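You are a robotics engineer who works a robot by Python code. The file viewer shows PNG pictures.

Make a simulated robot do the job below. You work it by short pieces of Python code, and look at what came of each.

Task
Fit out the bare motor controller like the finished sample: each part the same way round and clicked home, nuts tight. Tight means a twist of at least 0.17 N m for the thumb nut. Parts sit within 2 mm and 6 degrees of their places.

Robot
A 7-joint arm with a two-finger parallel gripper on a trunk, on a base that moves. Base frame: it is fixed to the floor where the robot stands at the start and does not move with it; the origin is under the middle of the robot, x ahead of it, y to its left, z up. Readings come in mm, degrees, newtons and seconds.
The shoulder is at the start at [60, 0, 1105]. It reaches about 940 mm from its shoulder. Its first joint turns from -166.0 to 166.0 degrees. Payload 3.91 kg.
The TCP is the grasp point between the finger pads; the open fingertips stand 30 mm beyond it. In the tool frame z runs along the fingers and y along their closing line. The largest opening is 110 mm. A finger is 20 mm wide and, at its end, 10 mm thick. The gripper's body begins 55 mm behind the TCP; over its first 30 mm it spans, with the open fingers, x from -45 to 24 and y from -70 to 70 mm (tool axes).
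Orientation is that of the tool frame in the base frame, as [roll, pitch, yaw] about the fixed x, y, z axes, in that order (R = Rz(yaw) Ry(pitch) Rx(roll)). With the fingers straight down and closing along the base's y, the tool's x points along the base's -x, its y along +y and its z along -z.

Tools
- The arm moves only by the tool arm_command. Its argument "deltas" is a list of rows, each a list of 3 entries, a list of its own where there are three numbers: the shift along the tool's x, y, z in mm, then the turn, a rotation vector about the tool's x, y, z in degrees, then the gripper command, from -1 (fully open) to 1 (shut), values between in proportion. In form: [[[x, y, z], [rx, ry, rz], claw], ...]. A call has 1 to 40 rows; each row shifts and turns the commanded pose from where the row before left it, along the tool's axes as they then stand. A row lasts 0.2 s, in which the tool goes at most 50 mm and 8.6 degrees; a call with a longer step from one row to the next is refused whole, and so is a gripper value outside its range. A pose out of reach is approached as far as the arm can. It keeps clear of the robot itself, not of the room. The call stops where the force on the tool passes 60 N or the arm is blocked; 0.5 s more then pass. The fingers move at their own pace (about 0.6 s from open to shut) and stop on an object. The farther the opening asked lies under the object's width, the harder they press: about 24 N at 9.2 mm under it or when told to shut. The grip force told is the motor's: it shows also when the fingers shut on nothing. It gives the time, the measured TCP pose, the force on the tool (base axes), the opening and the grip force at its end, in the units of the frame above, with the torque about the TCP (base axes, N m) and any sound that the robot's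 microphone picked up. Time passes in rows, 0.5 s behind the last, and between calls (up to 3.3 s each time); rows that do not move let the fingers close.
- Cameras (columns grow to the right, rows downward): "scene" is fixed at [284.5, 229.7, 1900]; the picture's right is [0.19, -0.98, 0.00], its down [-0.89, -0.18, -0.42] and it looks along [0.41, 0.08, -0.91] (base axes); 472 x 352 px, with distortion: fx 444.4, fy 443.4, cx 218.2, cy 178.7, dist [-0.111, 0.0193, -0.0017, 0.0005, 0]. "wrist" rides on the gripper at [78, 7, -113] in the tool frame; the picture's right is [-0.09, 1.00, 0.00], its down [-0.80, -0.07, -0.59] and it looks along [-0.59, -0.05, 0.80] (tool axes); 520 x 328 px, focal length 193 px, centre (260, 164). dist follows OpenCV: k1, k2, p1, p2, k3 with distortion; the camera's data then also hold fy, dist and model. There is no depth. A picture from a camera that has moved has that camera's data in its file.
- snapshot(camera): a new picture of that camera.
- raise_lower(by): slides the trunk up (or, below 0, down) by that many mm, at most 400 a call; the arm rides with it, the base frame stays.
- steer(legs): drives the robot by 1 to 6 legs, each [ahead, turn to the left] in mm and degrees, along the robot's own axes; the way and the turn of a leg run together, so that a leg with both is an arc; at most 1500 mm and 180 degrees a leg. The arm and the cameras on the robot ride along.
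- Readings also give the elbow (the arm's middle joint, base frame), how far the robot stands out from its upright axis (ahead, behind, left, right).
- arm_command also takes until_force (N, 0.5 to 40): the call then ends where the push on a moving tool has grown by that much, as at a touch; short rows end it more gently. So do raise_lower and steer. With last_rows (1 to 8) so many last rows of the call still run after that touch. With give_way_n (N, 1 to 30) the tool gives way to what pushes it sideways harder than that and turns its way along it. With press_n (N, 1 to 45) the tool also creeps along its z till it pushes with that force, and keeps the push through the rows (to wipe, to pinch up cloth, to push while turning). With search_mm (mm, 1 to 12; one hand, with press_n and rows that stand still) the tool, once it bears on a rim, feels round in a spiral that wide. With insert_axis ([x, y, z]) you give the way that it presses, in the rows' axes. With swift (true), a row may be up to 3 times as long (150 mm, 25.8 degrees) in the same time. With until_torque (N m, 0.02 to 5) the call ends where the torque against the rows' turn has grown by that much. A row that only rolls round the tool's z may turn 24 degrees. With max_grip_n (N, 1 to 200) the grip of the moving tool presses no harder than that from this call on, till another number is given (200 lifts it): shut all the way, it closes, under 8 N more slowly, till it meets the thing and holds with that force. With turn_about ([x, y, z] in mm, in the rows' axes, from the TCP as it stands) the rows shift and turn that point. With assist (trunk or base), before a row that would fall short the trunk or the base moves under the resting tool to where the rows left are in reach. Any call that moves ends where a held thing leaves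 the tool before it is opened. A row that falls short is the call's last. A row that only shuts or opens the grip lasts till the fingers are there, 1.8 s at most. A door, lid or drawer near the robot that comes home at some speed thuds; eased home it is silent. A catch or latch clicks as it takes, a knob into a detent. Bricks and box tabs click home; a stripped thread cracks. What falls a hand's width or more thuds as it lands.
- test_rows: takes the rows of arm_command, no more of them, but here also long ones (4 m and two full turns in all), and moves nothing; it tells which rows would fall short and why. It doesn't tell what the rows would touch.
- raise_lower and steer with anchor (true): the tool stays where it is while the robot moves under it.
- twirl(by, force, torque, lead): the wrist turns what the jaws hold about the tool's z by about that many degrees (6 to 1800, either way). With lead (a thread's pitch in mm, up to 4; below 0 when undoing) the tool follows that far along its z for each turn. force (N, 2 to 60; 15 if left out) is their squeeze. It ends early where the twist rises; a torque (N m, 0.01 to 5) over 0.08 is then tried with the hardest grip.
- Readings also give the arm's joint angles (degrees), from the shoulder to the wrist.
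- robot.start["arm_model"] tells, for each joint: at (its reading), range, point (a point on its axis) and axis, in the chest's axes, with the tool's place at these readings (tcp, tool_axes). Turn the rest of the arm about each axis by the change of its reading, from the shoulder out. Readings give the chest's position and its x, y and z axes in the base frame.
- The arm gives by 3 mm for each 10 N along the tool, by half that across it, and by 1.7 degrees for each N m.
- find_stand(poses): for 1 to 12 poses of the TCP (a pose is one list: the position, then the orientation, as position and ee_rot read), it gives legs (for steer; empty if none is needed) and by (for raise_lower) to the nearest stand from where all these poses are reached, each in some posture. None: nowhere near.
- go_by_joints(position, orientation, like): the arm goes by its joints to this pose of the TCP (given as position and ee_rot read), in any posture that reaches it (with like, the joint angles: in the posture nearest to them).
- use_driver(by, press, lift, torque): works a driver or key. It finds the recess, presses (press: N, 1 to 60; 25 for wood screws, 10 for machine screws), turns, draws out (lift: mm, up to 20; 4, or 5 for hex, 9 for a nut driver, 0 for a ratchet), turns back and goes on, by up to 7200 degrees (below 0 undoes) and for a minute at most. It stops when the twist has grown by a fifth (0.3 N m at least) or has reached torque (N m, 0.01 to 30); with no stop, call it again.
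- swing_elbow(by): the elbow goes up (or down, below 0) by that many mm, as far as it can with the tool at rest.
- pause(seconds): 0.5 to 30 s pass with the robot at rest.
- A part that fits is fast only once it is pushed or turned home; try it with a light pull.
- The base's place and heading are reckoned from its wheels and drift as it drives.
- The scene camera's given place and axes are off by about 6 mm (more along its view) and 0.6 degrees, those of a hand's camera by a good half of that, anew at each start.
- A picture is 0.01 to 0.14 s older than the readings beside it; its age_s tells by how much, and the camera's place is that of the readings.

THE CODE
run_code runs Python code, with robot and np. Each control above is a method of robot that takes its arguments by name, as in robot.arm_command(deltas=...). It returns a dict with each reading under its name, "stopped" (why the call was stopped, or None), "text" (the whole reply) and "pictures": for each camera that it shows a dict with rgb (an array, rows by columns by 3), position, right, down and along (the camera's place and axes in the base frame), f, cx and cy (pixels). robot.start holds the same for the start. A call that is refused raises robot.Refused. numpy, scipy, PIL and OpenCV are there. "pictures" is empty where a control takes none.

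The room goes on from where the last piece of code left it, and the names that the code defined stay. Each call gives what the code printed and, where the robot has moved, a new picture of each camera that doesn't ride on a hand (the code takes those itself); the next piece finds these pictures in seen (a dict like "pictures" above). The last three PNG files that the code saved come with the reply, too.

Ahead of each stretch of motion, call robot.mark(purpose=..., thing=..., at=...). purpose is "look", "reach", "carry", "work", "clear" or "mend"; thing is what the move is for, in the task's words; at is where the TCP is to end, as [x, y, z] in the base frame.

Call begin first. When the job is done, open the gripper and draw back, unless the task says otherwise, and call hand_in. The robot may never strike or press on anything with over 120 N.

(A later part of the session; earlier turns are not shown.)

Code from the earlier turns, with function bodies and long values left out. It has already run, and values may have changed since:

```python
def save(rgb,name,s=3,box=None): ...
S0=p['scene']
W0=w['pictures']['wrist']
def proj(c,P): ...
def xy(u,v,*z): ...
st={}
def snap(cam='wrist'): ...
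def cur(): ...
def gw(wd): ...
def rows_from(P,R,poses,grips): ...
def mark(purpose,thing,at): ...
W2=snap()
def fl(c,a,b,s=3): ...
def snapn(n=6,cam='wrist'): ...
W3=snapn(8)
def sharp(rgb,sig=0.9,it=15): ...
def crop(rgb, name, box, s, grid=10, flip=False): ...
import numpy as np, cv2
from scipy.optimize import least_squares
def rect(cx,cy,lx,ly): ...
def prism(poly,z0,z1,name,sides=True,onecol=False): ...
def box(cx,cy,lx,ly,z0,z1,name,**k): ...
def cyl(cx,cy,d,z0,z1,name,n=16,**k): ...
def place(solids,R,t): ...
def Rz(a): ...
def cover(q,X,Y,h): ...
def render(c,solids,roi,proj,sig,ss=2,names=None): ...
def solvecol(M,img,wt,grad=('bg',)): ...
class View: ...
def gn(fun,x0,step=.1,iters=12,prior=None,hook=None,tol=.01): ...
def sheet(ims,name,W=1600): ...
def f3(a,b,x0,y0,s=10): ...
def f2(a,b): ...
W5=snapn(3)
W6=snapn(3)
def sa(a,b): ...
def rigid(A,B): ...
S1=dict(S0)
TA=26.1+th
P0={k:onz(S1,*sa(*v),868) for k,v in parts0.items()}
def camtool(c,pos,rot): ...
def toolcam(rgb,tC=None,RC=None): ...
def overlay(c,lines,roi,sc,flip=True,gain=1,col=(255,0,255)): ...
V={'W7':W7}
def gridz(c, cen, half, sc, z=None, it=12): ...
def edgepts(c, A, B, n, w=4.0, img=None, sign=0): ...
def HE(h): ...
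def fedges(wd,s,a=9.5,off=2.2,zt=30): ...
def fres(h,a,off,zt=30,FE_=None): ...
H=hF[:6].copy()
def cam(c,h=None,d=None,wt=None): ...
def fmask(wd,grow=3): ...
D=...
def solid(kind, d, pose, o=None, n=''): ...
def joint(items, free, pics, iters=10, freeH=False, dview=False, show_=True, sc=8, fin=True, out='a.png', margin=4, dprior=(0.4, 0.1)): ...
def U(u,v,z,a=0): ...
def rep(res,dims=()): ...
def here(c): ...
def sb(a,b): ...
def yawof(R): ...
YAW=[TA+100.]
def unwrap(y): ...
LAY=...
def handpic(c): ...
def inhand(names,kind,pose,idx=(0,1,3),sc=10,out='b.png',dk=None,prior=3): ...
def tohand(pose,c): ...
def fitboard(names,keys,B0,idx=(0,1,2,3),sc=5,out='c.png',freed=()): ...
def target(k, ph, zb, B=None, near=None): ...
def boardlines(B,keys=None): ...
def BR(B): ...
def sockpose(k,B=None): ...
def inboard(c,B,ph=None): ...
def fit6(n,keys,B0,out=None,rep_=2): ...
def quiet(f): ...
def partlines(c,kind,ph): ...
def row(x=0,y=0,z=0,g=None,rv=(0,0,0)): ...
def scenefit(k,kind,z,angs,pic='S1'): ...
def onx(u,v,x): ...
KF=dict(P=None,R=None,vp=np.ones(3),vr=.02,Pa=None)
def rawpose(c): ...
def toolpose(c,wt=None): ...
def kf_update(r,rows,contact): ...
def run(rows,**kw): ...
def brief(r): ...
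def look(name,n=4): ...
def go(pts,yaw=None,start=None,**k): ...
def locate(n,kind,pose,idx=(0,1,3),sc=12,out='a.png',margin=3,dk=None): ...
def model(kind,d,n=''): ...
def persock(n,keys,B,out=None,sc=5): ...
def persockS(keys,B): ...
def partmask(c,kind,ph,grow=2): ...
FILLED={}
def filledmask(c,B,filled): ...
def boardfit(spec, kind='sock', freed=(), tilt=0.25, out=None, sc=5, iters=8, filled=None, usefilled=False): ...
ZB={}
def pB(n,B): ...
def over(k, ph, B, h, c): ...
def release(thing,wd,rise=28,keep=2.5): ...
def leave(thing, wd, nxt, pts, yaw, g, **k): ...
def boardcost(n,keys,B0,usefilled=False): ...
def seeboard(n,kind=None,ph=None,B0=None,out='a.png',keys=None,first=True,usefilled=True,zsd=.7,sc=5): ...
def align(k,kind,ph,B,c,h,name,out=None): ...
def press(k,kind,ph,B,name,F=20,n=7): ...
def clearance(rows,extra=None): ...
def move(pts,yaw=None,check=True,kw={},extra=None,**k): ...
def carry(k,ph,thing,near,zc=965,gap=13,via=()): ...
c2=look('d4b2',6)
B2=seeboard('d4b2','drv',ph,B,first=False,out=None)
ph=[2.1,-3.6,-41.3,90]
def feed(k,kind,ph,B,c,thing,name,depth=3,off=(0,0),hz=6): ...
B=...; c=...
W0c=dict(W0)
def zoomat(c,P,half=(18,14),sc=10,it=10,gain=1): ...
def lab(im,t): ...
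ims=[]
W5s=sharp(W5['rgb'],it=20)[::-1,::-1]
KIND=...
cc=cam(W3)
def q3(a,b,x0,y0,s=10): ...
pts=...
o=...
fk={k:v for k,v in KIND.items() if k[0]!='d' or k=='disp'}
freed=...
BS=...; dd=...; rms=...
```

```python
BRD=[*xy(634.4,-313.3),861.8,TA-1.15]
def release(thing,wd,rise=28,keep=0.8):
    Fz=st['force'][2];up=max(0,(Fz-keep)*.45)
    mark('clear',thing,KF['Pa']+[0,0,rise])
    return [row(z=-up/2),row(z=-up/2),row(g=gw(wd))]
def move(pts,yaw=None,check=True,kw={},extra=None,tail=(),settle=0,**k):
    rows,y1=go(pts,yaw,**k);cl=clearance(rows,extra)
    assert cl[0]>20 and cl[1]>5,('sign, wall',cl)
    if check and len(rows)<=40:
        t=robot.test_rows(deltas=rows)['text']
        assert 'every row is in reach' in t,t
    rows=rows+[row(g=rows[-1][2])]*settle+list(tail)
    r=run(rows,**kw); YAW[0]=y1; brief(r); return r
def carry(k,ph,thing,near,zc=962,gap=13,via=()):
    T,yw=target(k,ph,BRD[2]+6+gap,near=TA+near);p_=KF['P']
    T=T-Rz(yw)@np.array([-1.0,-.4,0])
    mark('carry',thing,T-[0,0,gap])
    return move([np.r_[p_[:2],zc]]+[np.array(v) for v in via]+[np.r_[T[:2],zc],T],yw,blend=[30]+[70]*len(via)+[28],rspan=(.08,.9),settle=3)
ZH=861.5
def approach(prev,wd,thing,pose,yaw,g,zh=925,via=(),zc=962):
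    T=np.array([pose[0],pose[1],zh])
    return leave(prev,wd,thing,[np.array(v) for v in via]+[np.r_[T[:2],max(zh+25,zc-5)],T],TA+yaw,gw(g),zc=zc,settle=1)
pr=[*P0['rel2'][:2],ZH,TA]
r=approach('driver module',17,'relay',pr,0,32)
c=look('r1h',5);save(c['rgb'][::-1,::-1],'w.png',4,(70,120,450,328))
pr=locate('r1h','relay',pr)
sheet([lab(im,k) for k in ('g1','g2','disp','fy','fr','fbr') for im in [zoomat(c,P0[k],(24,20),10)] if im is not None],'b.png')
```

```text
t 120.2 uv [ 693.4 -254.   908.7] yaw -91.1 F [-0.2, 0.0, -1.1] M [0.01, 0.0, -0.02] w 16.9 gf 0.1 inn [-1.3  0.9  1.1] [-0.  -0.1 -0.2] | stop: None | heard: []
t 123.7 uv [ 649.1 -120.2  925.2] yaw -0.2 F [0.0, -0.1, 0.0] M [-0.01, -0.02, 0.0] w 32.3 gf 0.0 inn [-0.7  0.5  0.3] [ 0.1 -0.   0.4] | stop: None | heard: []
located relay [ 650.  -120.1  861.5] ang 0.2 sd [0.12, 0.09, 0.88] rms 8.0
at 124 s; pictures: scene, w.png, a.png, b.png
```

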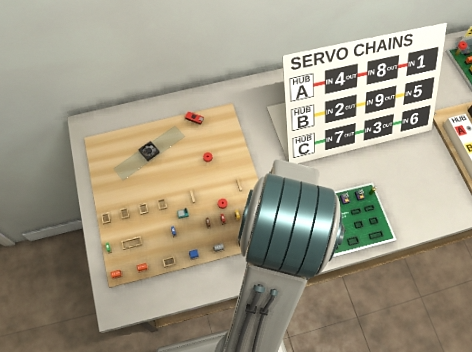

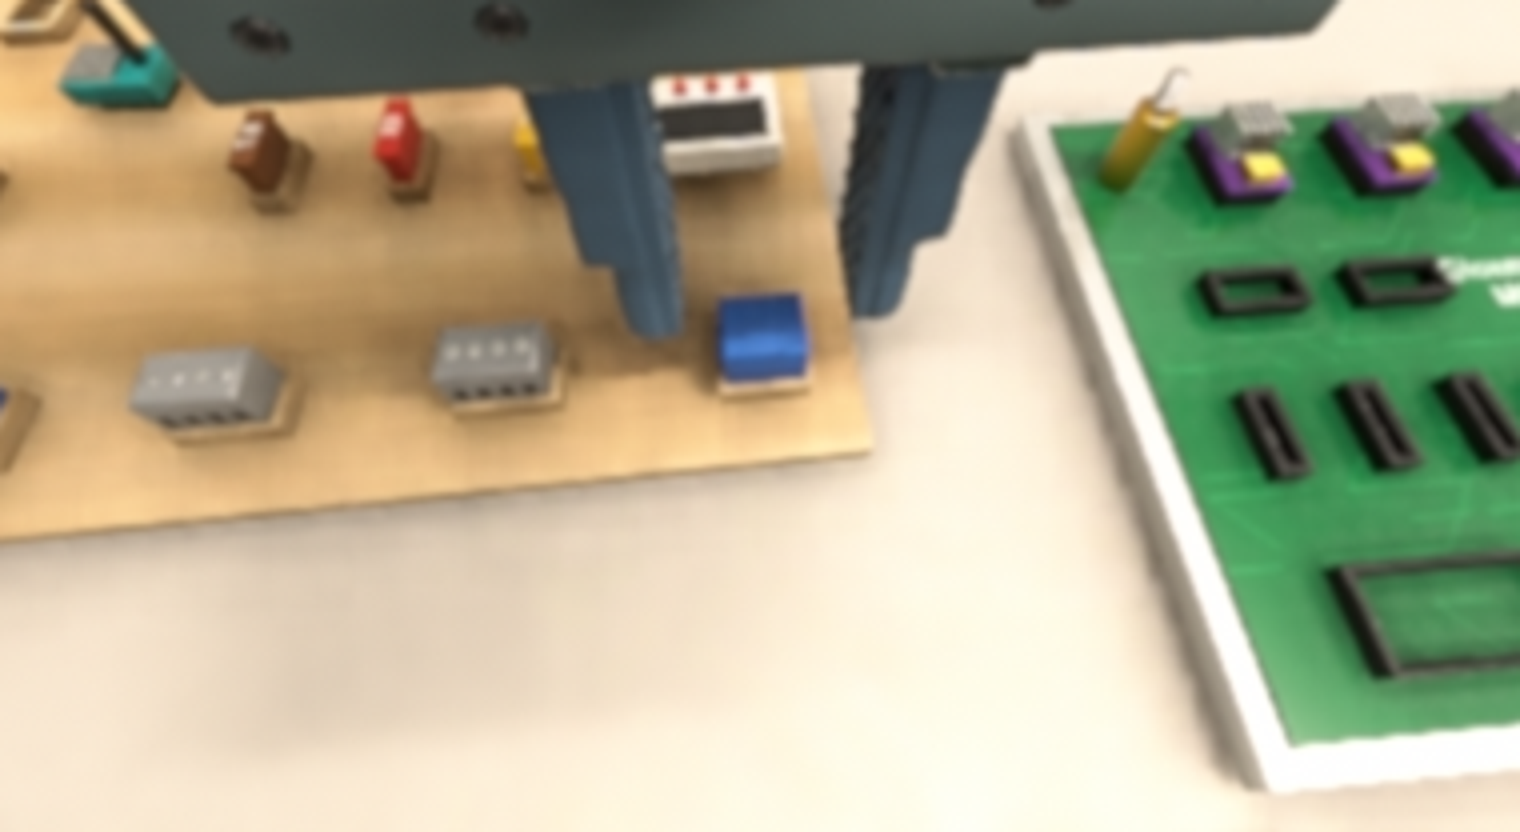

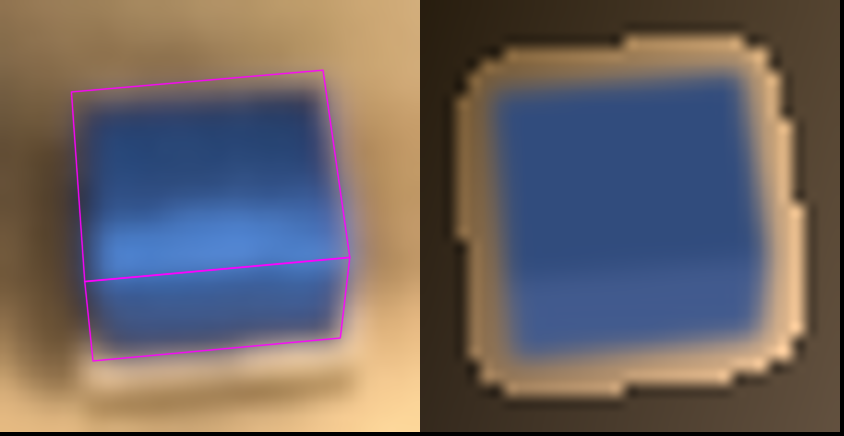

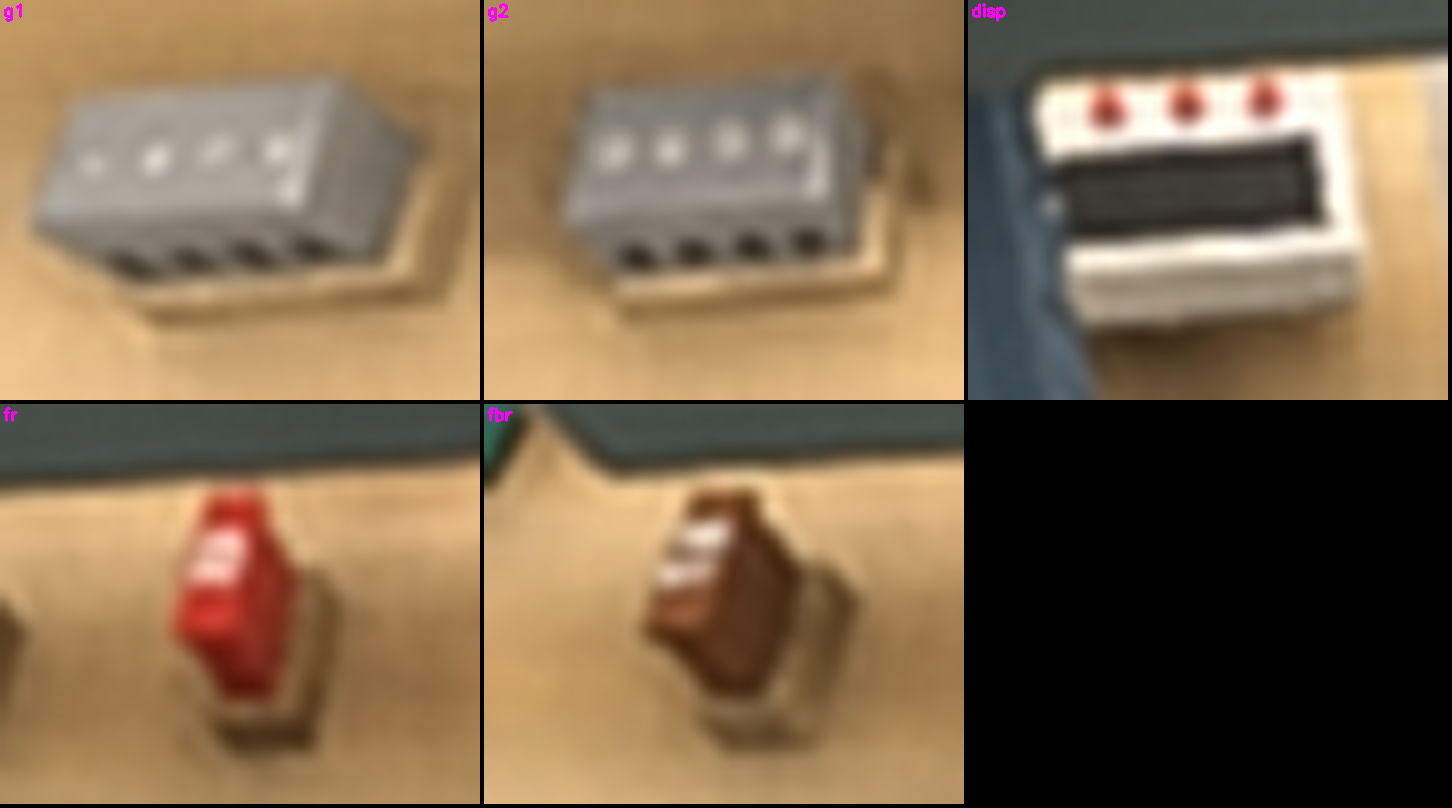

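```python
H[0]+=1.3
def carry(k,ph,thing,near,zc=962,gap=13,via=()):
    T,yw=target(k,ph,BRD[2]+6+gap,near=TA+near);p_=KF['P']
    mark('carry',thing,T-[0,0,gap])
    return move([np.r_[p_[:2],zc]]+[np.array(v) for v in via]+[np.r_[T[:2],zc],T],yw,blend=[30]+[70]*len(via)+[28],rspan=(.08,.9),settle=3)
def fmask(wd,grow=3):
    ct=toolcam(None,*HE(H));m=np.zeros((328,520),np.uint8);hh=wd/2+.3
    for s in (1,-1):
        for (y0,y1,z0,z1) in [(hh,hh+10,0,30),(hh,hh+15,-50,3)]:
            P=np.array([[x,s*y,z] for x in(-8.5,11) for y in (y0,y1) for z in (z0,z1)]);q=cv2.convexHull(np.round(proj(ct,P)).astype(np.int32));cv2.fillConvexPoly(m,q,1)
    cv2.fillPoly(m,[np.array([[0,260],[100,199],[400,180],[430,200],[520,300],[520,328],[0,328]])],1)
    return 1.-cv2.dilate(m,np.ones((2*grow+1,)*2,np.uint8))
for n in ('W7','d1h','d1g'): V[n]['P'],V[n]['R']=rawpose(V[n])
def termsym(): pass
_model2=model
def model(kind,d,n=''):
    S=_model2(kind,d,n)
    if kind=='term':
        y=d['ly']/2;a=d['hs']/2;z=d['hz']
        S.append([(n+'h',np.array([[x+a,y,z-a],[x-a,y,z-a],[x-a,y,z+a],[x+a,y,z+a]])) for x in (-7.5,-2.5,2.5,7.5)])
    return S
items=dict(g1=('term','term',[*P0['g1'][:2],ZH,TA],['d1h','r1h']),fbr=('fuse','fuse',[*xy(715.5,12.5),ZH,TA],['W7','d1h','d1g','r1h']),fr=('fuse','fuse',[*xy(716,-25),ZH,TA],['W7','r1h']),fb=('fuse','fuse',[*xy(715.5,98),ZH,TA],['W7','d1h','d2h']),
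  radio=('radio','radio',[*xy(754,66),ZH,TA],['W7','d1h','d1g','r1h']),disp=('disp','disp',[*xy(717,-112),ZH,TA+180],['W7','r1h']))
for i in range(2):
    r6=joint(items,[(k,i,4) for k in items for i in range(4)],V,sc=4,margin=2,out='b.png');items={k:(v[0],v[1],r6['poses'][k],v[3]) for k,v in items.items()}
rep(r6)
```

```text
g1 [646.9   2.7 863.2] ang 2.1 [] sd [0.05, 0.04, 0.06, 0.27]
fbr [715.4  11.8 862.3] ang 1.2 [] sd [0.07, 0.03, 0.11, 0.23]
fr [716.5 -25.2 860.1] ang 2.0 [] sd [0.12, 0.08, 0.14, 0.58]
fb [715.5  98.6 862.3] ang -0.0 [] sd [0.07, 0.06, 0.08, 0.57]
radio [754.4  65.7 859.1] ang -3.5 [] sd [0.06, 0.05, 0.11, 0.34]
disp [ 716.7 -112.4  860.9] ang 181.0 [] sd [0.05, 0.04, 0.06, 0.18]
rms 6.66 h [-2.34  0.38  4.18 -0.23 -0.22 -0.1 ]
at 124 s; pictures: b.png
```

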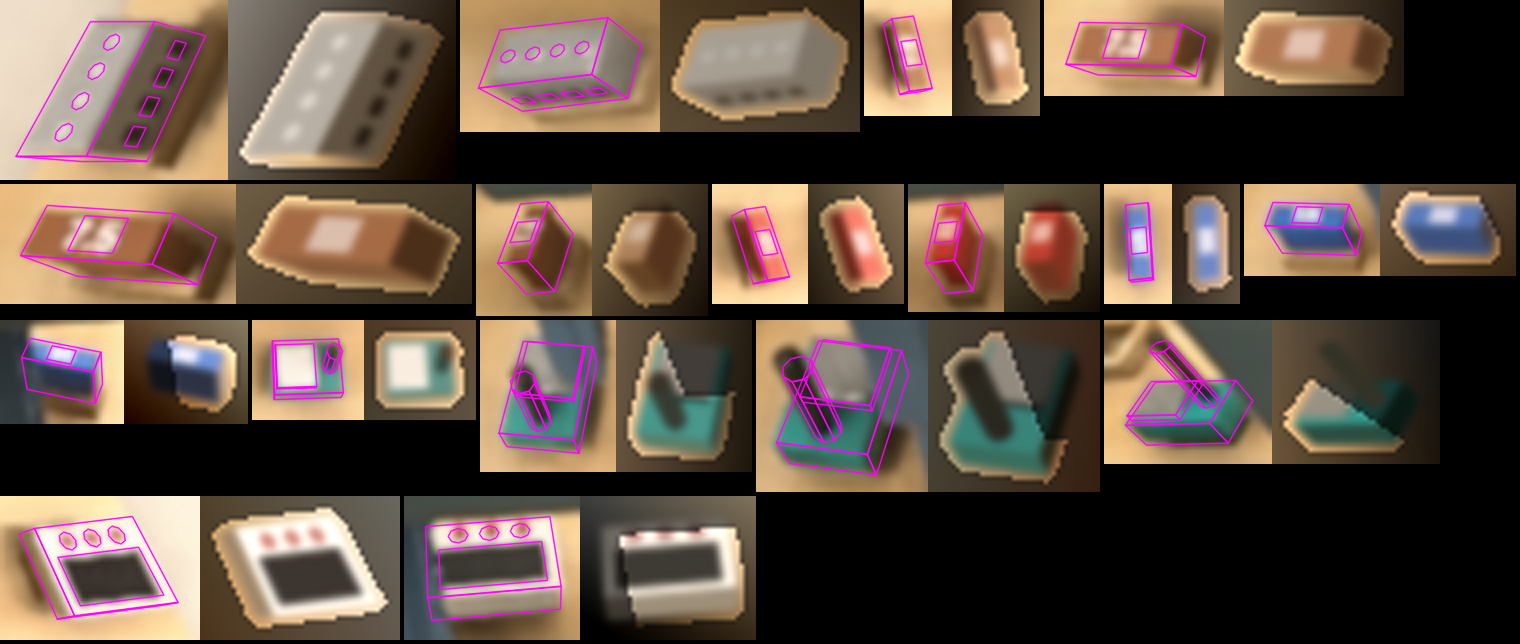

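```python
ZH=862.
def grasp(thing,kind,pose,hand_dir,zt,wd,name,off=(0,0),chk=None):
    # hand_dir: direction of the part's +Y in the hand; zt: fingertips above the part's underside
    yw=unwrap(pose[3]-hand_dir);T=np.array([pose[0],pose[1],pose[2]+zt+30])+Rz(pose[3]-90)@np.array([*off,0])
    mark('reach',thing,T)
    r=move([T+[0,0,min(14,(KF['P'][2]-T[2])*.45)],T],yw,g=gw(wd),vmax=16,rspan=(0,.55),blend=8,tail=[row(g=gw(wd)),row(g=1)])
    c=look(name,5);p0=tohand(pose,c);o=-(Rz(hand_dir-90)@np.array([*off,0]))
    ph=[p0[0],o[1],p0[2],hand_dir];print('predicted in hand',np.round(p0,2))
    q=inhand([name],kind,ph,idx=(0,),out='b.png',sc=10);return list(q),p0
pr=locate('r1h','relay',[pr[0],pr[1],ZH,pr[3]])
ph,p0=grasp('relay','relay',pr,0,5,28,'r1c')
```

```text
located relay [ 648.5 -120.1  862. ] ang 1.0 sd [0.13, 0.1, 0.95] rms 8.3
t 125.2 uv [ 648.7 -119.7  897.2] yaw 1.0 F [-0.6, -0.3, -0.5] M [0.05, -0.01, -0.03] w 18.1 gf 23.8 inn [0.1 1.3 0.5] [ 0.1 -0.1  0.1] | stop: None | heard: []
predicted in hand [-2.700e-01 -4.100e-01 -3.521e+01  2.000e-02]
in hand ['r1c'] [  0.23  -0.   -35.21   0.  ] [0.06] 5.5
at 125 s; pictures: scene, a.png, b.png
```

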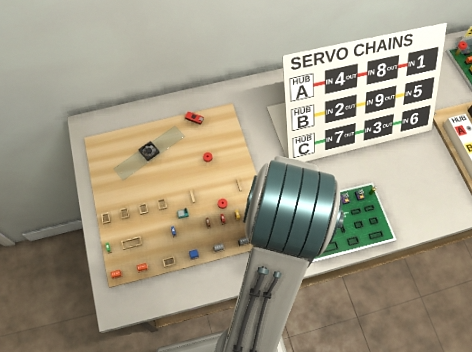

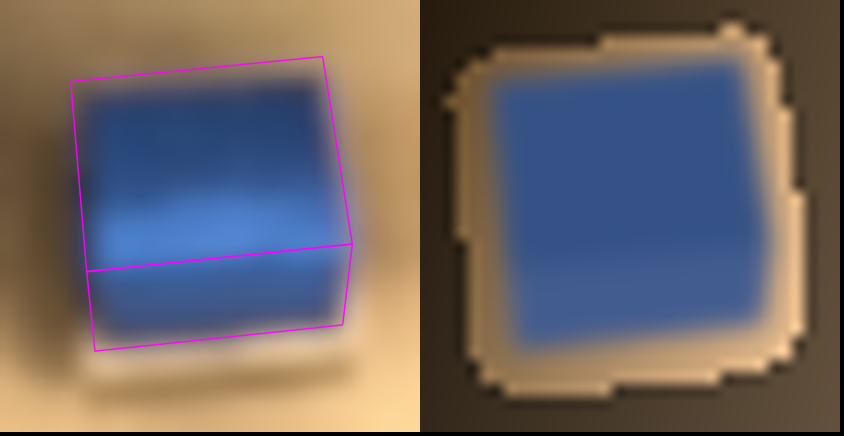

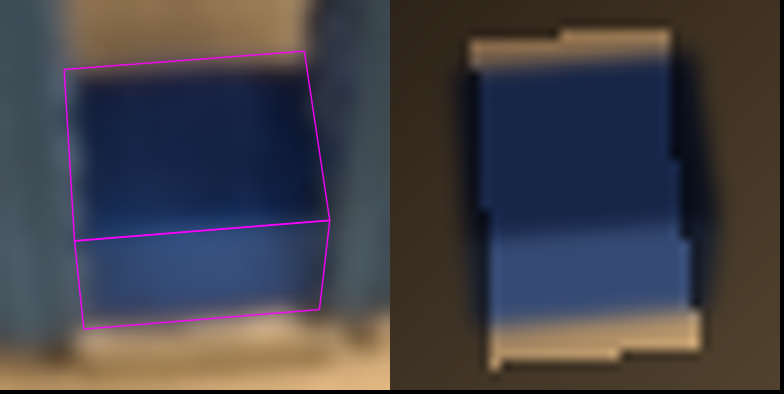

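```python
D['relay'].update(lx=18.4,ly=14.5);D['term'].update(lx=22,ly=12.3);D['fuse'].update(lx=6.8,ly=19.8)
def bring(k,kind,ph,thing,near,name,**kw):
    r=carry(k,ph,thing,near,**kw);c=look(name,6);save(c['rgb'][::-1,::-1],'w.png',4,(70,120,450,328))
    B=seeboard(name,kind,ph);q=inhand([name],kind,ph,idx=(0,),out='b.png');return c,B,q
c,B,q=bring('r2','relay',ph,'relay',0,'r1b')
```

```text
t 128.1 uv [ 615.2 -382.9  915.7] yaw -1.0 F [-0.6, 0.4, 0.3] M [-0.02, -0.02, -0.04] w 18.1 gf 24.1 inn [ 0.6  0.3 -0.4] [-0.   0.3 -0.2] | stop: None | heard: []
r1b board [ 634.82 -313.15  862.62] ang -0.98 tilt [ 0.03 -0.03]
   rms 5.9 ['d1', 'd2', 't1', 't2', 't3', 't4', 'f1', 'f2', 'f3', 'f4', 'r1', 'r2', 'mcu', 'radio', 'disp'] (array([ 70.11, -18.25,  17.88]), 'yaw', np.float64(-0.07), 'lean', array([-0.03, -0.17]))
in hand ['r1b'] [  0.7   -0.   -35.21   0.  ] [0.09] 4.2
at 128 s; pictures: scene, w.png, a.png, b.png
```

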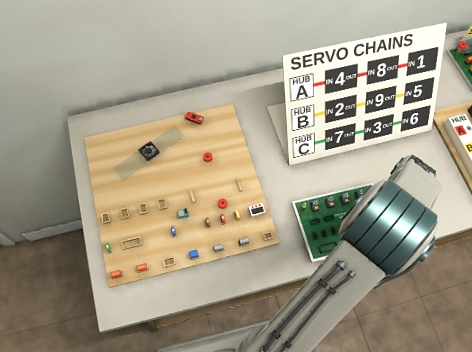

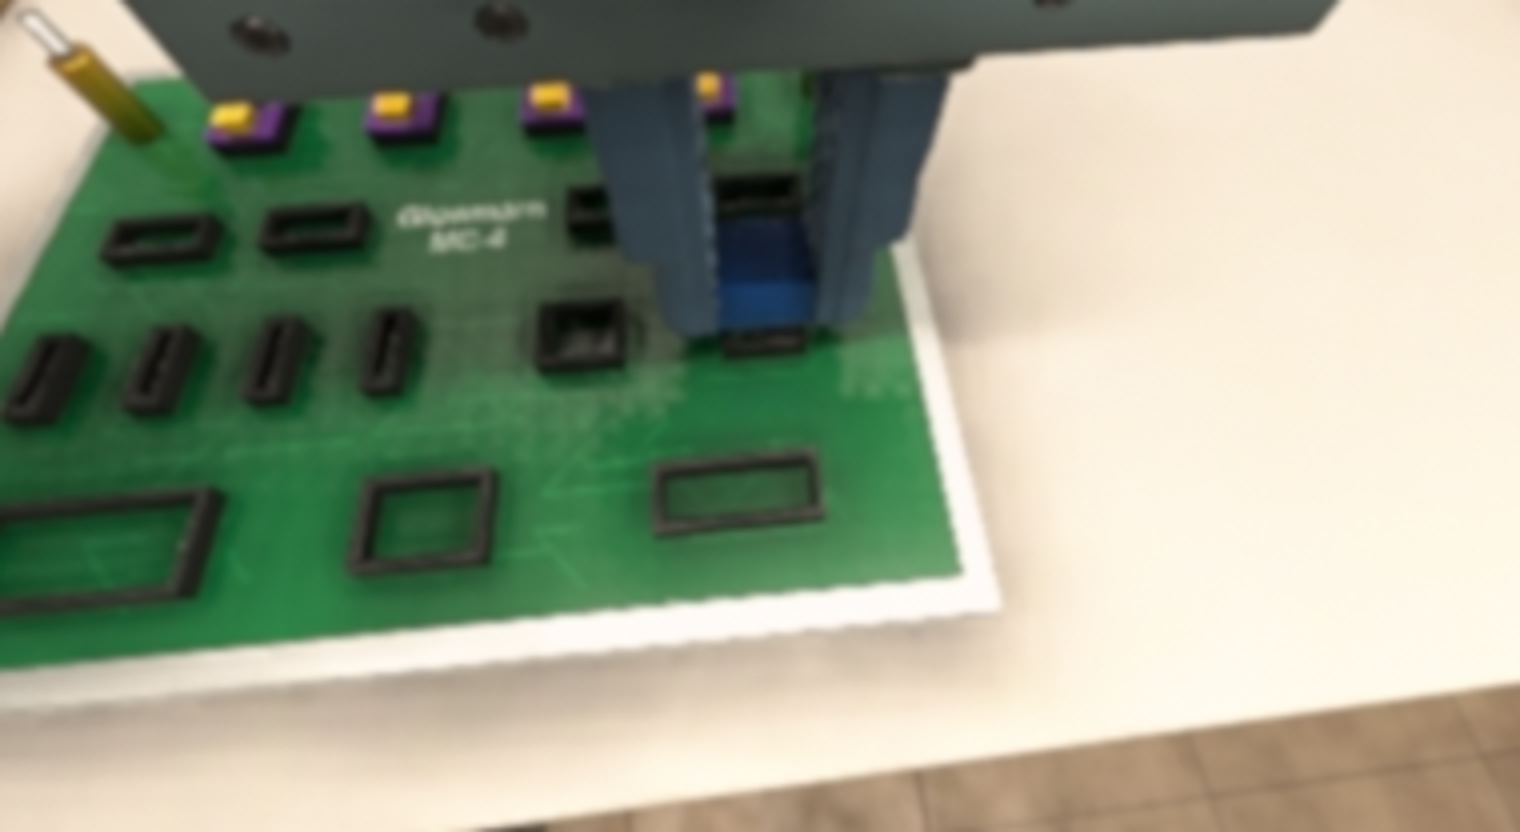

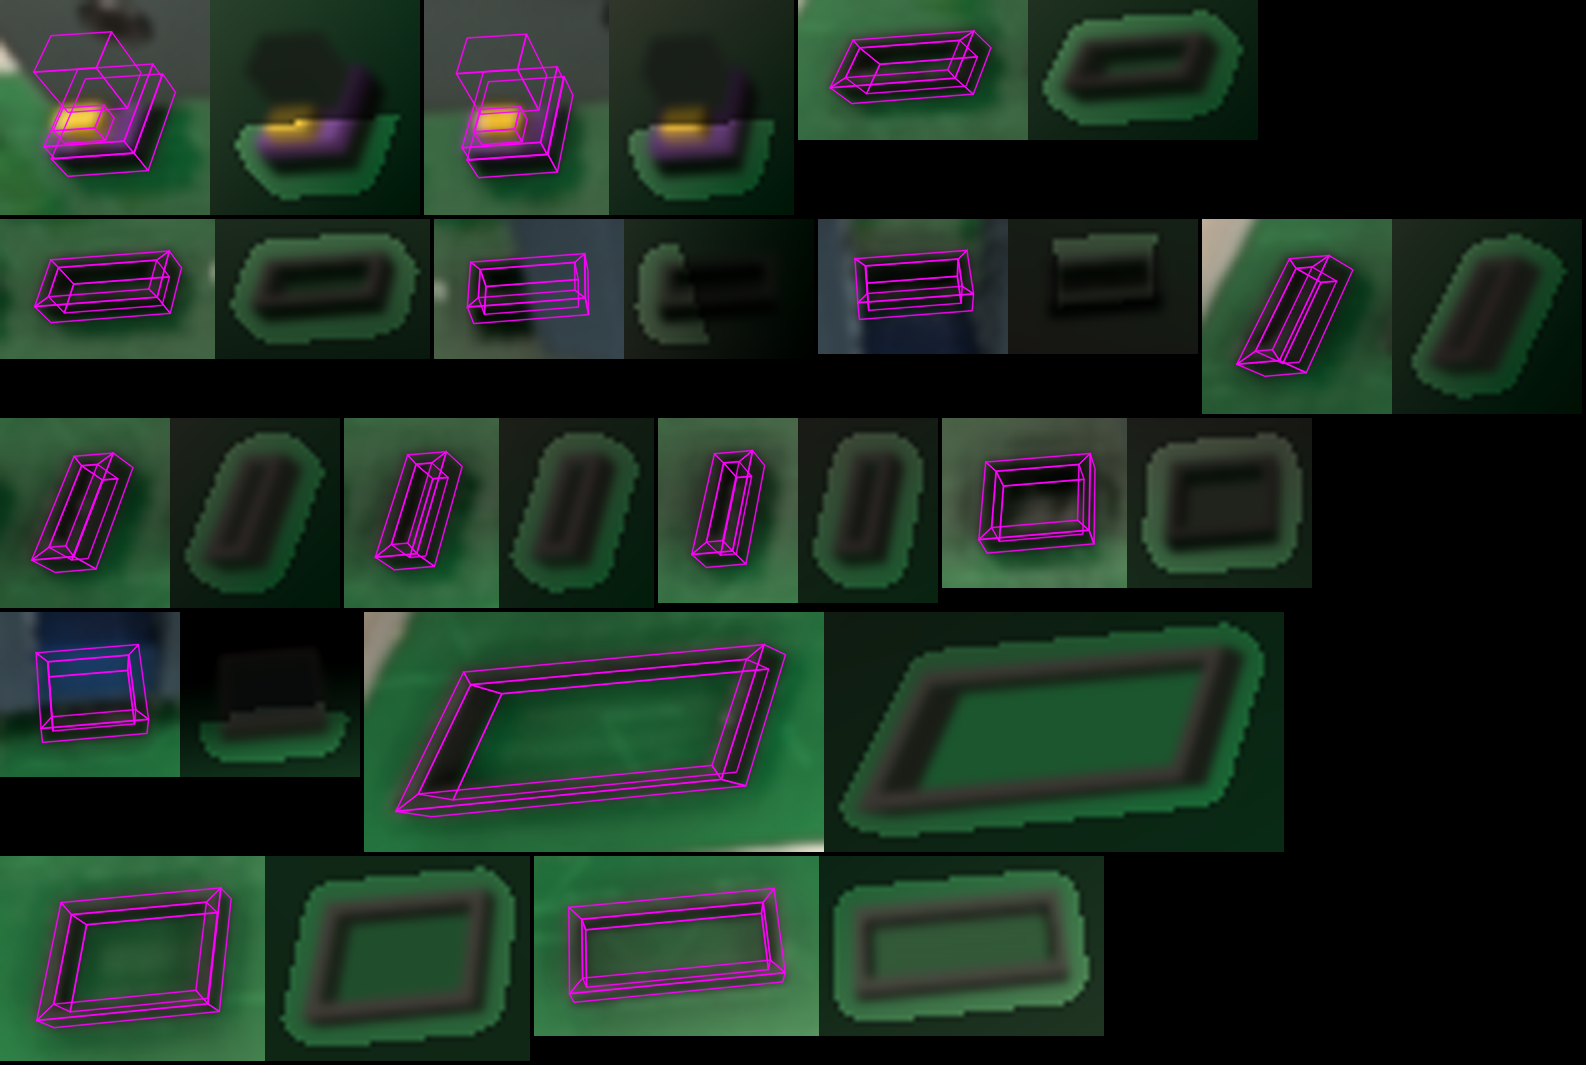

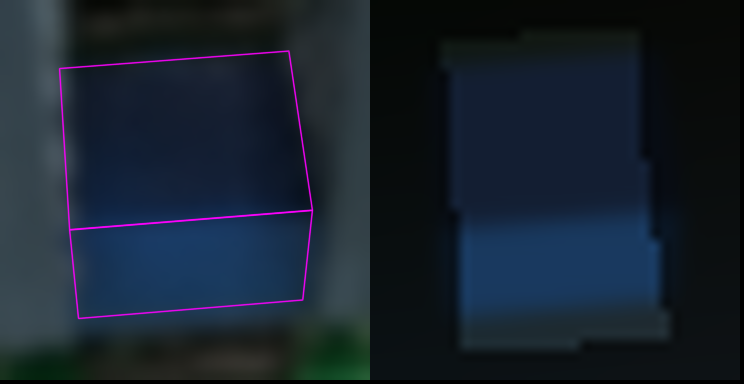

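```python
def feed(k,kind,ph,B,c,thing,name,depth=3,off=(0,0),hz=6):
    d,dy=over(k,ph,B,hz-depth,c);d=d+[off[0],off[1],0];print('shift',np.round(d,2),round(dy,2))
    mark('work',thing,KF['P']-[0,0,d[2]+6-depth]);free=max(0,d[2]-depth-1.5)
    r=run([row(d[0]*.7,d[1]*.7,free*.45,rv=(0,0,-dy)),row(d[0]*.3,d[1]*.3,free*.55)]+[row(0,0,(d[2]-free)/2)]*2);brief(r)
    c=look(name,3);return c,seeboard(name,kind,ph,B,first=False,out=None)
def insert(k,kind,ph,B,c,thing,name,F=20):
    c,B=feed(k,kind,ph,B,c,thing,name+'m');ok=False
    if st['force'][2]<5.5:
        c,B,ok=press(k,kind,ph,B,name+'n',F=F)
    print('SNAP' if ok else 'NO SNAP')
    if ok: FILLED[k]=kind;BRD[:]=[*(.7*np.array(BRD[:2])+.3*np.array(B[:2])),BRD[2],.7*BRD[3]+.3*B[3]]
    save(sharp(c['rgb'],it=6)[::-1,::-1],'w.png',7,(170,140,350,260))
    return c,B,ok
ph[0]=.4
c,B,ok=insert('r2','relay',ph,B,c,'relay','r1')
```

```text
shift [-0.1   0.1   8.88] 0.07
t 129.2 uv [ 615.4 -382.9  908.7] yaw -1.0 F [0.3, -0.7, 4.4] M [0.02, -0.02, -0.03] w 18.1 gf 24.3 inn [ 0.2  0.3 -0.4] [ 0.1  0.1 -0.1] | stop: None | heard: []
r1m board [ 634.39 -313.01  861.6 ] ang -0.88 tilt [ 0.09 -0.09]
   rms 6.1 ['t1', 't2', 't3', 't4', 'f1', 'f2', 'f3', 'f4', 'r1', 'mcu', 'radio', 'disp'] (array([ 70.2 , -17.58,  11.8 ]), 'yaw', np.float64(-0.01), 'lean', array([-0.04, -0.31]))
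t 130.7 uv [ 615.4 -382.5  903.9] yaw -1.0 F [-1.8, 1.8, 20.7] M [0.07, 0.09, -0.01] w 18.1 gf 24.0 inn [  0.2  -0.1 -12.3] [ 0.1 -0.  -0. ] | stop: None | heard: ['heard: snap']
r1n board [ 634.42 -312.65  862.33] ang -0.87 tilt [-0.05  0.11]
   rms 6.0 ['t1', 't2', 't3', 't4', 'f1', 'f2', 'f3', 'f4', 'r1', 'mcu', 'radio', 'disp'] (array([ 70.19, -17.64,   6.52]), 'yaw', np.float64(-0.08), 'lean', array([ 0.23, -0.07]))
SNAP
at 131 s; pictures: scene, w.png
```

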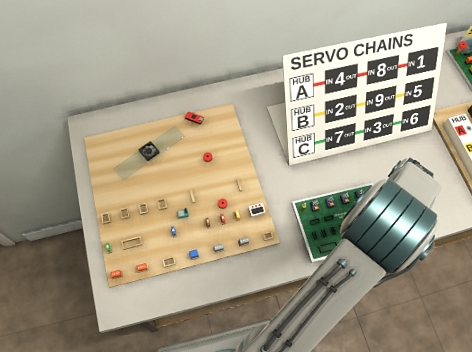

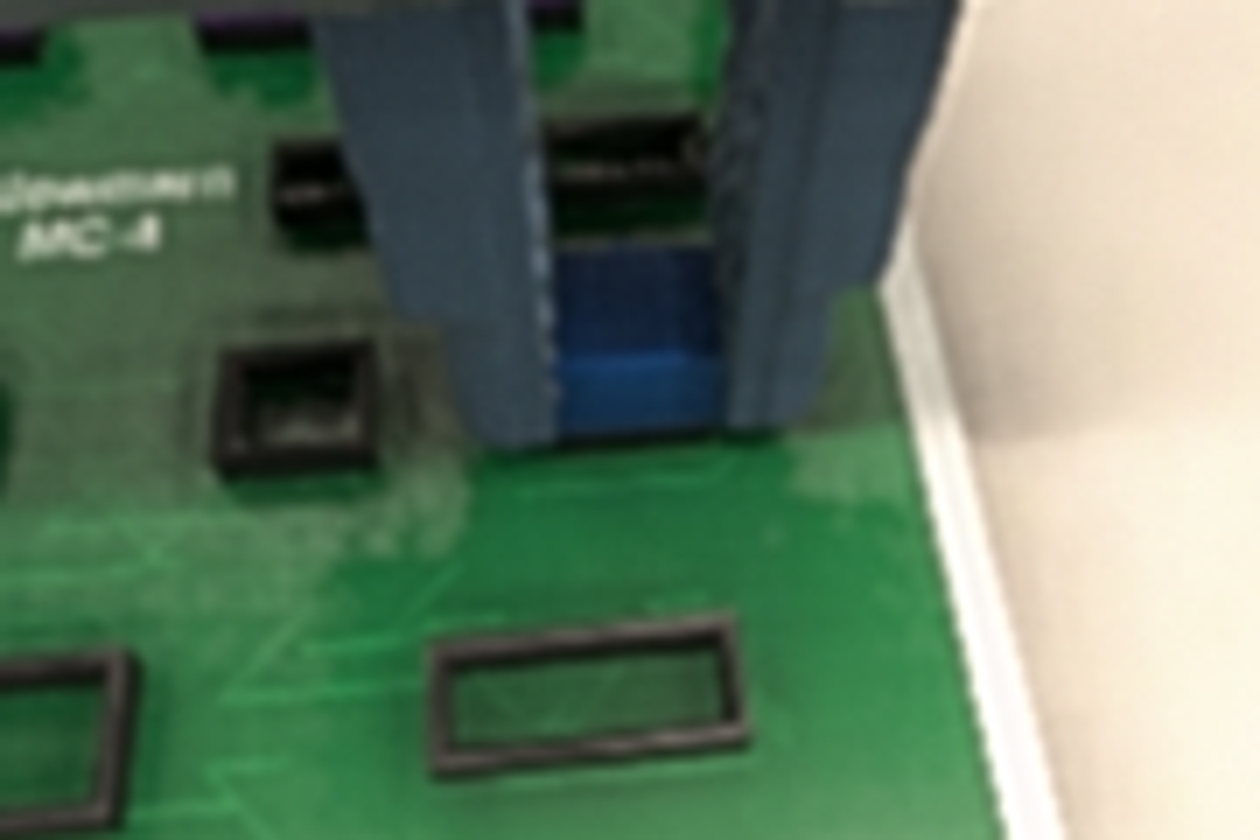

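```python
for k in P0: P0[k]=P0[k]+np.r_[xy(-.8,0),0]
pr=[*P0['rel1'][:2],ZH,TA]
r=approach('relay',26,'relay',pr,0,32)
c=look('r2h',5);save(c['rgb'][::-1,::-1],'w.png',3,(0,120,520,328))
pr=locate('r2h','relay',pr)
sheet([lab(im,k) for k in ('o1','o2','fb','radio') for im in [zoomat(c,P0[k],(24,20),8)] if im is not None],'c.png')
ph,p0=grasp('relay','relay',pr,0,5,28,'r2c')
```

```text
t 131.6 uv [ 615.5 -382.8  903.7] yaw -1.0 F [-0.1, 0.5, 0.4] M [0.02, -0.01, 0.0] w 26.0 gf 0.1 inn [-0.2  0.1  0.5] [ 0.   0.1 -0. ] | stop: None | heard: []
t 135.0 uv [648.6  65.3 926.1] yaw -0.0 F [-1.0, 0.3, 0.1] M [0.01, 0.0, 0.01] w 32.3 gf 0.0 inn [0.3 0.8 1.4] [-0.1  0.1 -0. ] | stop: None | heard: []
located relay [647.   63.7 862. ] ang -0.5 sd [0.1, 0.09, 0.88] rms 7.6
t 136.5 uv [647.4  63.8 897. ] yaw -0.5 F [-0.8, -0.5, 0.4] M [-0.02, 0.02, -0.01] w 17.9 gf 24.3 inn [0.5 0.5 0. ] [-0.  -0.4 -0.2] | stop: None | heard: []
predicted in hand [ -0.43  -0.12 -35.01  -0.06]
in hand ['r2c'] [ -0.52  -0.   -35.01   0.  ] [0.05] 5.2
at 137 s; pictures: scene, a.png, c.png, b.png
```

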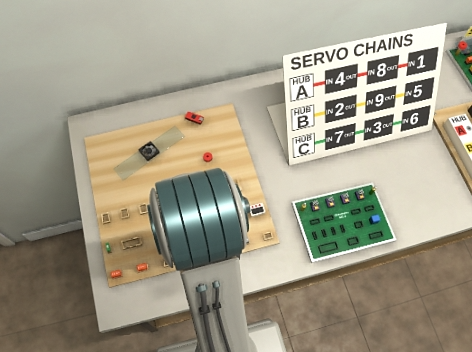

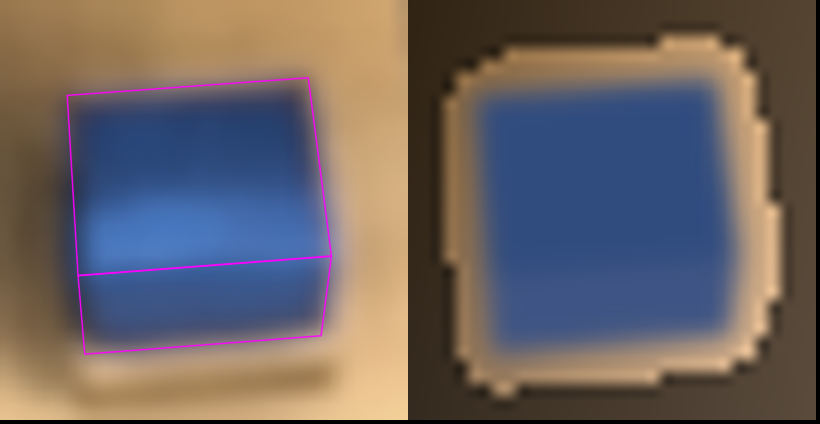

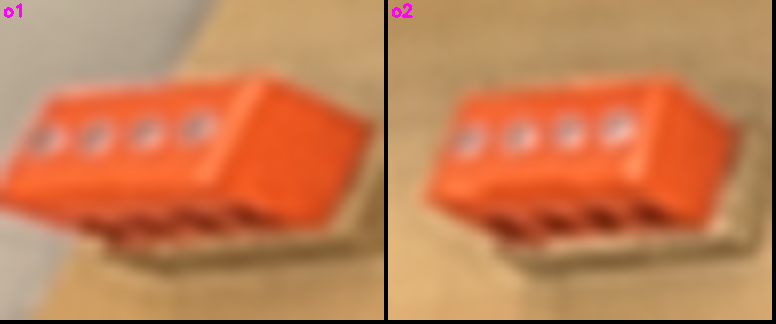

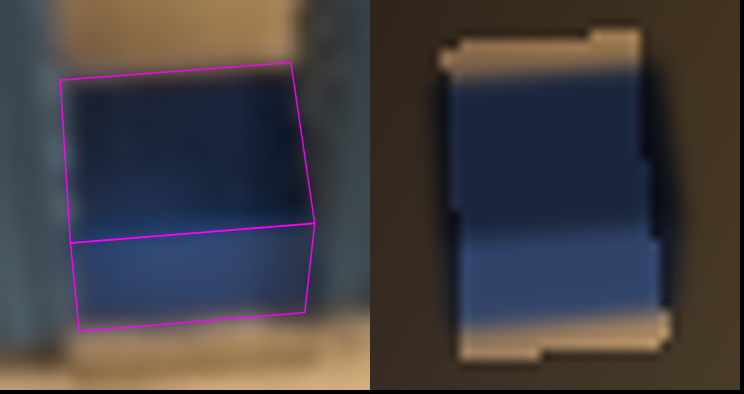

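```python
def place(k,kind,ph,thing,near,name,F=20,**kw):
    c,B,q=bring(k,kind,ph,thing,near,name+'b',**kw)
    d,dy=over(k,ph,B,13,c)
    assert abs(q[0]-ph[0])<1.3 and np.abs(d).max()<3.5 and abs(dy)<1.5 and abs(B[2]-BRD[2])<1.8,(q,d,dy)
    ph=list(ph);ph[0]=.65*ph[0]+.35*q[0]
    return insert(k,kind,ph,B,c,thing,name,F)
_place_solids=globals().get('_place_solids')
fitpart=place
def place(solids,R,t): return [[(n,P@R.T+t) for n,P in F] for F in solids]
c,B,ok=fitpart('r1','relay',ph,'relay',0,'r2')
```

```text
t 140.0 uv [ 614.6 -342.7  914.8] yaw -1.3 F [0.7, 0.1, -0.1] M [-0.03, -0.04, 0.02] w 17.9 gf 24.0 inn [-2.2 -0.9 -1.4] [-0.2 -0.   0.4] | stop: None | heard: []
r2b board [ 634.24 -312.53  862.17] ang -0.8 tilt [-0.05 -0.17]
   rms 5.9 ['d1', 't1', 't2', 't3', 'f1', 'f2', 'f3', 'f4', 'r2', 'mcu', 'radio', 'disp'] (array([ 30.39, -19.75,  17.48]), 'yaw', np.float64(-0.49), 'lean', array([-0.29,  0.08]))
in hand ['r2b'] [  0.57  -0.   -35.01   0.  ] [0.11] 4.8
shift [-1.34  0.34  8.49] 0.49
t 141.1 uv [ 615.7 -342.5  908.8] yaw -0.8 F [0.2, 1.0, 5.6] M [0.02, 0.04, 0.02] w 17.9 gf 24.2 inn [-0.4 -0.8 -0.2] [-0.1  0.   0.1] | stop: None | heard: []
r2m board [ 633.86 -312.63  861.72] ang -0.94 tilt [-0.  -0.1]
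   rms 5.9 ['t1', 't2', 't3', 'f1', 'f2', 'f3', 'f4', 'r2', 'mcu', 'radio', 'disp'] (array([ 30.06, -17.8 ,  11.99]), 'yaw', np.float64(0.03), 'lean', array([-0.28, -0.01]))
NO SNAP
at 141 s; pictures: scene, a.png, b.png, w.png
```

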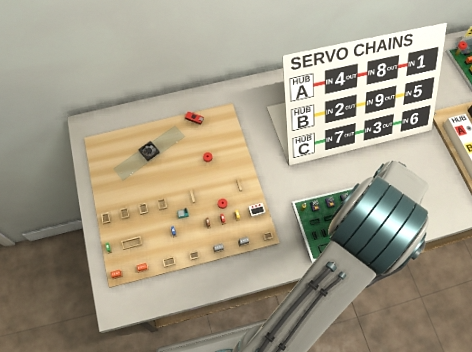

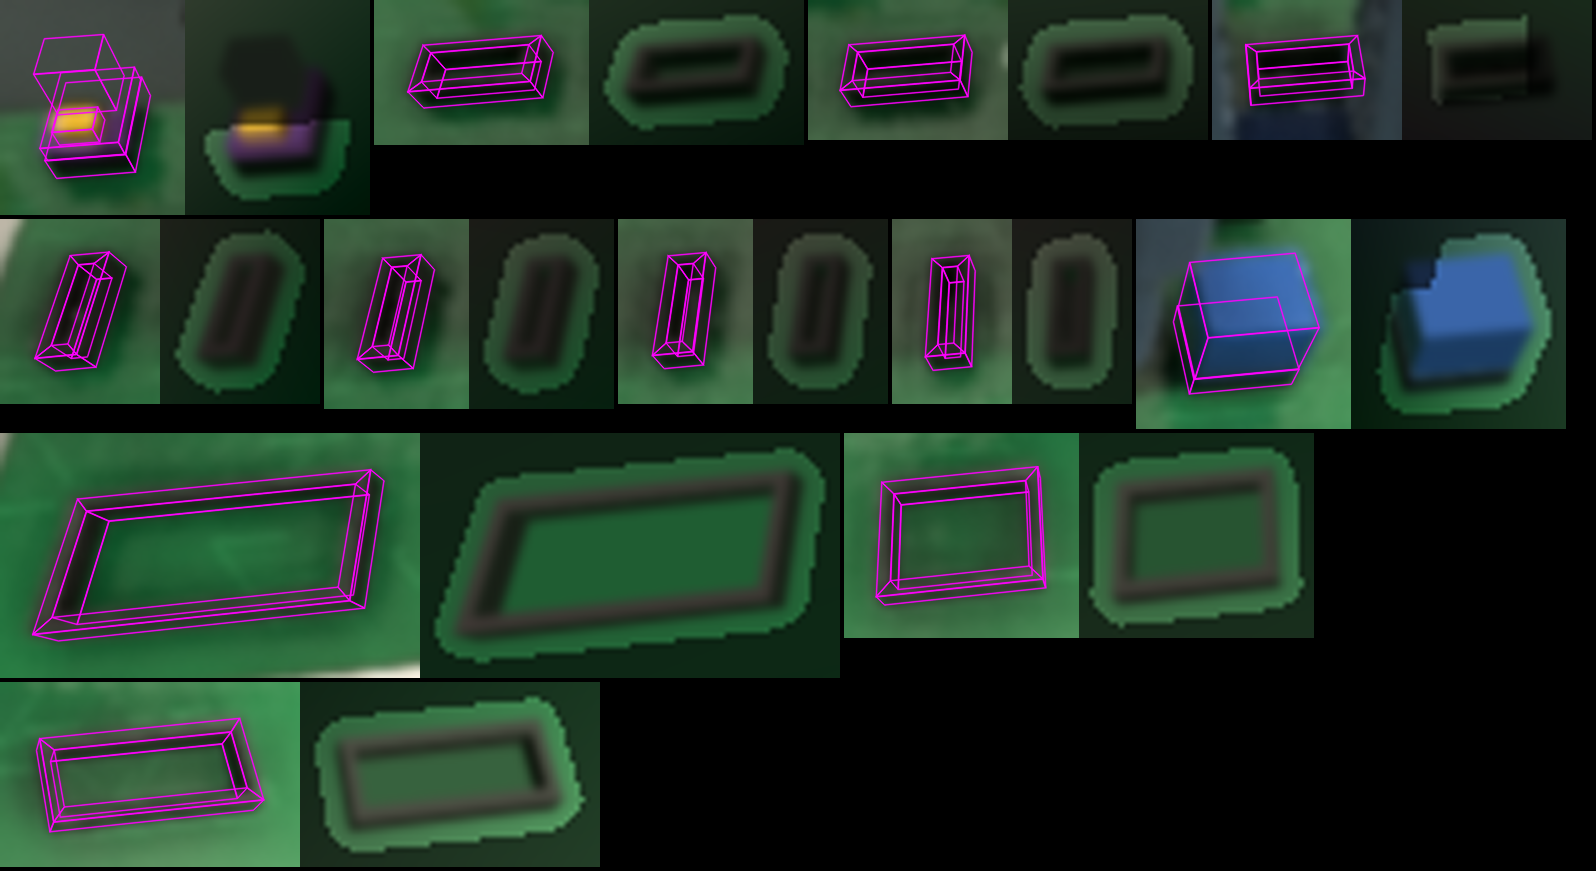

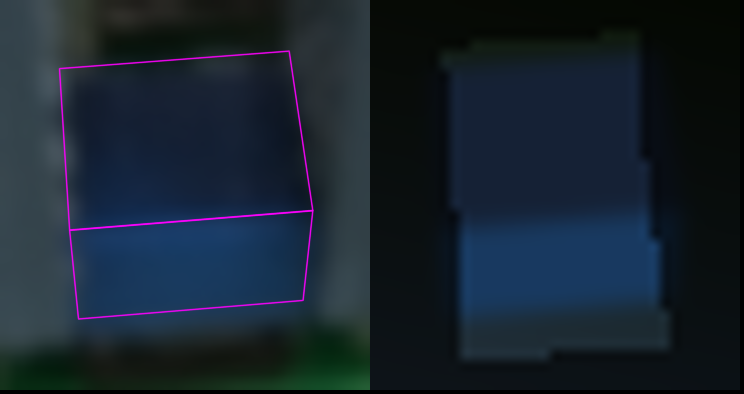

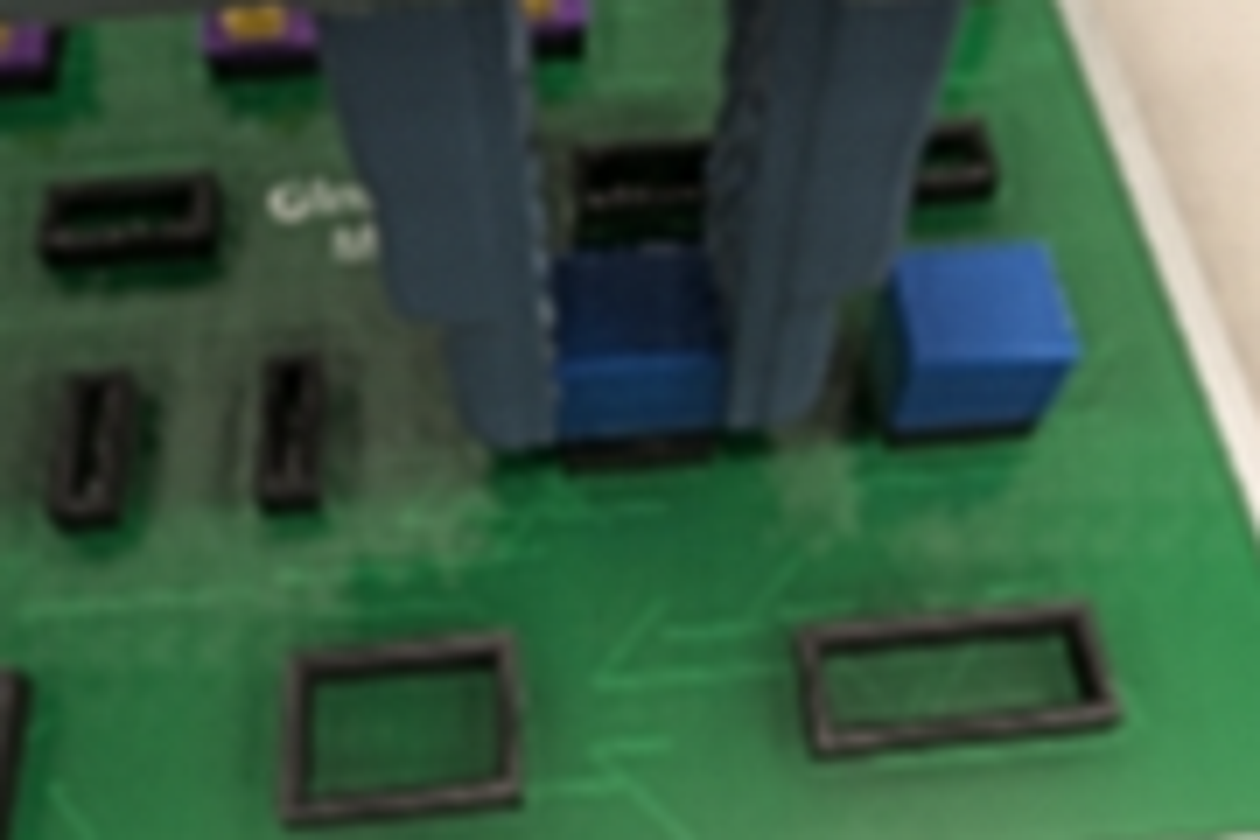

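```python
def insert(k,kind,ph,B,c,thing,name,F=20):
    c,B=feed(k,kind,ph,B,c,thing,name+'m',depth=2.3);ok=False
    e=inboard(c,B,ph)[0][:2]-np.array(LAY[k][:2]);print('off',np.round(e,2))
    if st['force'][2]<8 and np.abs(e).max()<.9:
        c,B,ok=press(k,kind,ph,B,name+'n',F=F)
    done(k,kind,c,B,ok);return c,B,ok
def done(k,kind,c,B,ok):
    print('SNAP' if ok else 'NO SNAP')
    if ok: FILLED[k]=kind;BRD[:]=[*(.6*np.array(BRD[:2])+.4*np.array(B[:2])),BRD[2],.6*BRD[3]+.4*B[3]]
    save(sharp(c['rgb'],it=6)[::-1,::-1],'w.png',6,(170,140,350,260))
ph[0]=-.14
c,B,ok=press('r1','relay',ph,B,'r2n');done('r1','relay',c,B,ok)
```

```text
t 142.7 uv [ 615.7 -342.3  903.9] yaw -0.8 F [-1.4, 1.5, 19.6] M [0.05, 0.05, 0.01] w 17.9 gf 24.1 inn [  0.3   0.2 -11.3] [ 0.  -0.1  0.1] | stop: None | heard: ['heard: snap']
r2n board [ 634.01 -312.44  861.92] ang -0.93 tilt [-0.04 -0.01]
   rms 6.0 ['t1', 't2', 't3', 'f1', 'f2', 'f3', 'f4', 'r2', 'mcu', 'radio', 'disp'] (array([ 30.08, -17.87,   6.99]), 'yaw', np.float64(0.02), 'lean', array([-0.12,  0.14]))
SNAP
at 143 s; pictures: scene, w.png
```

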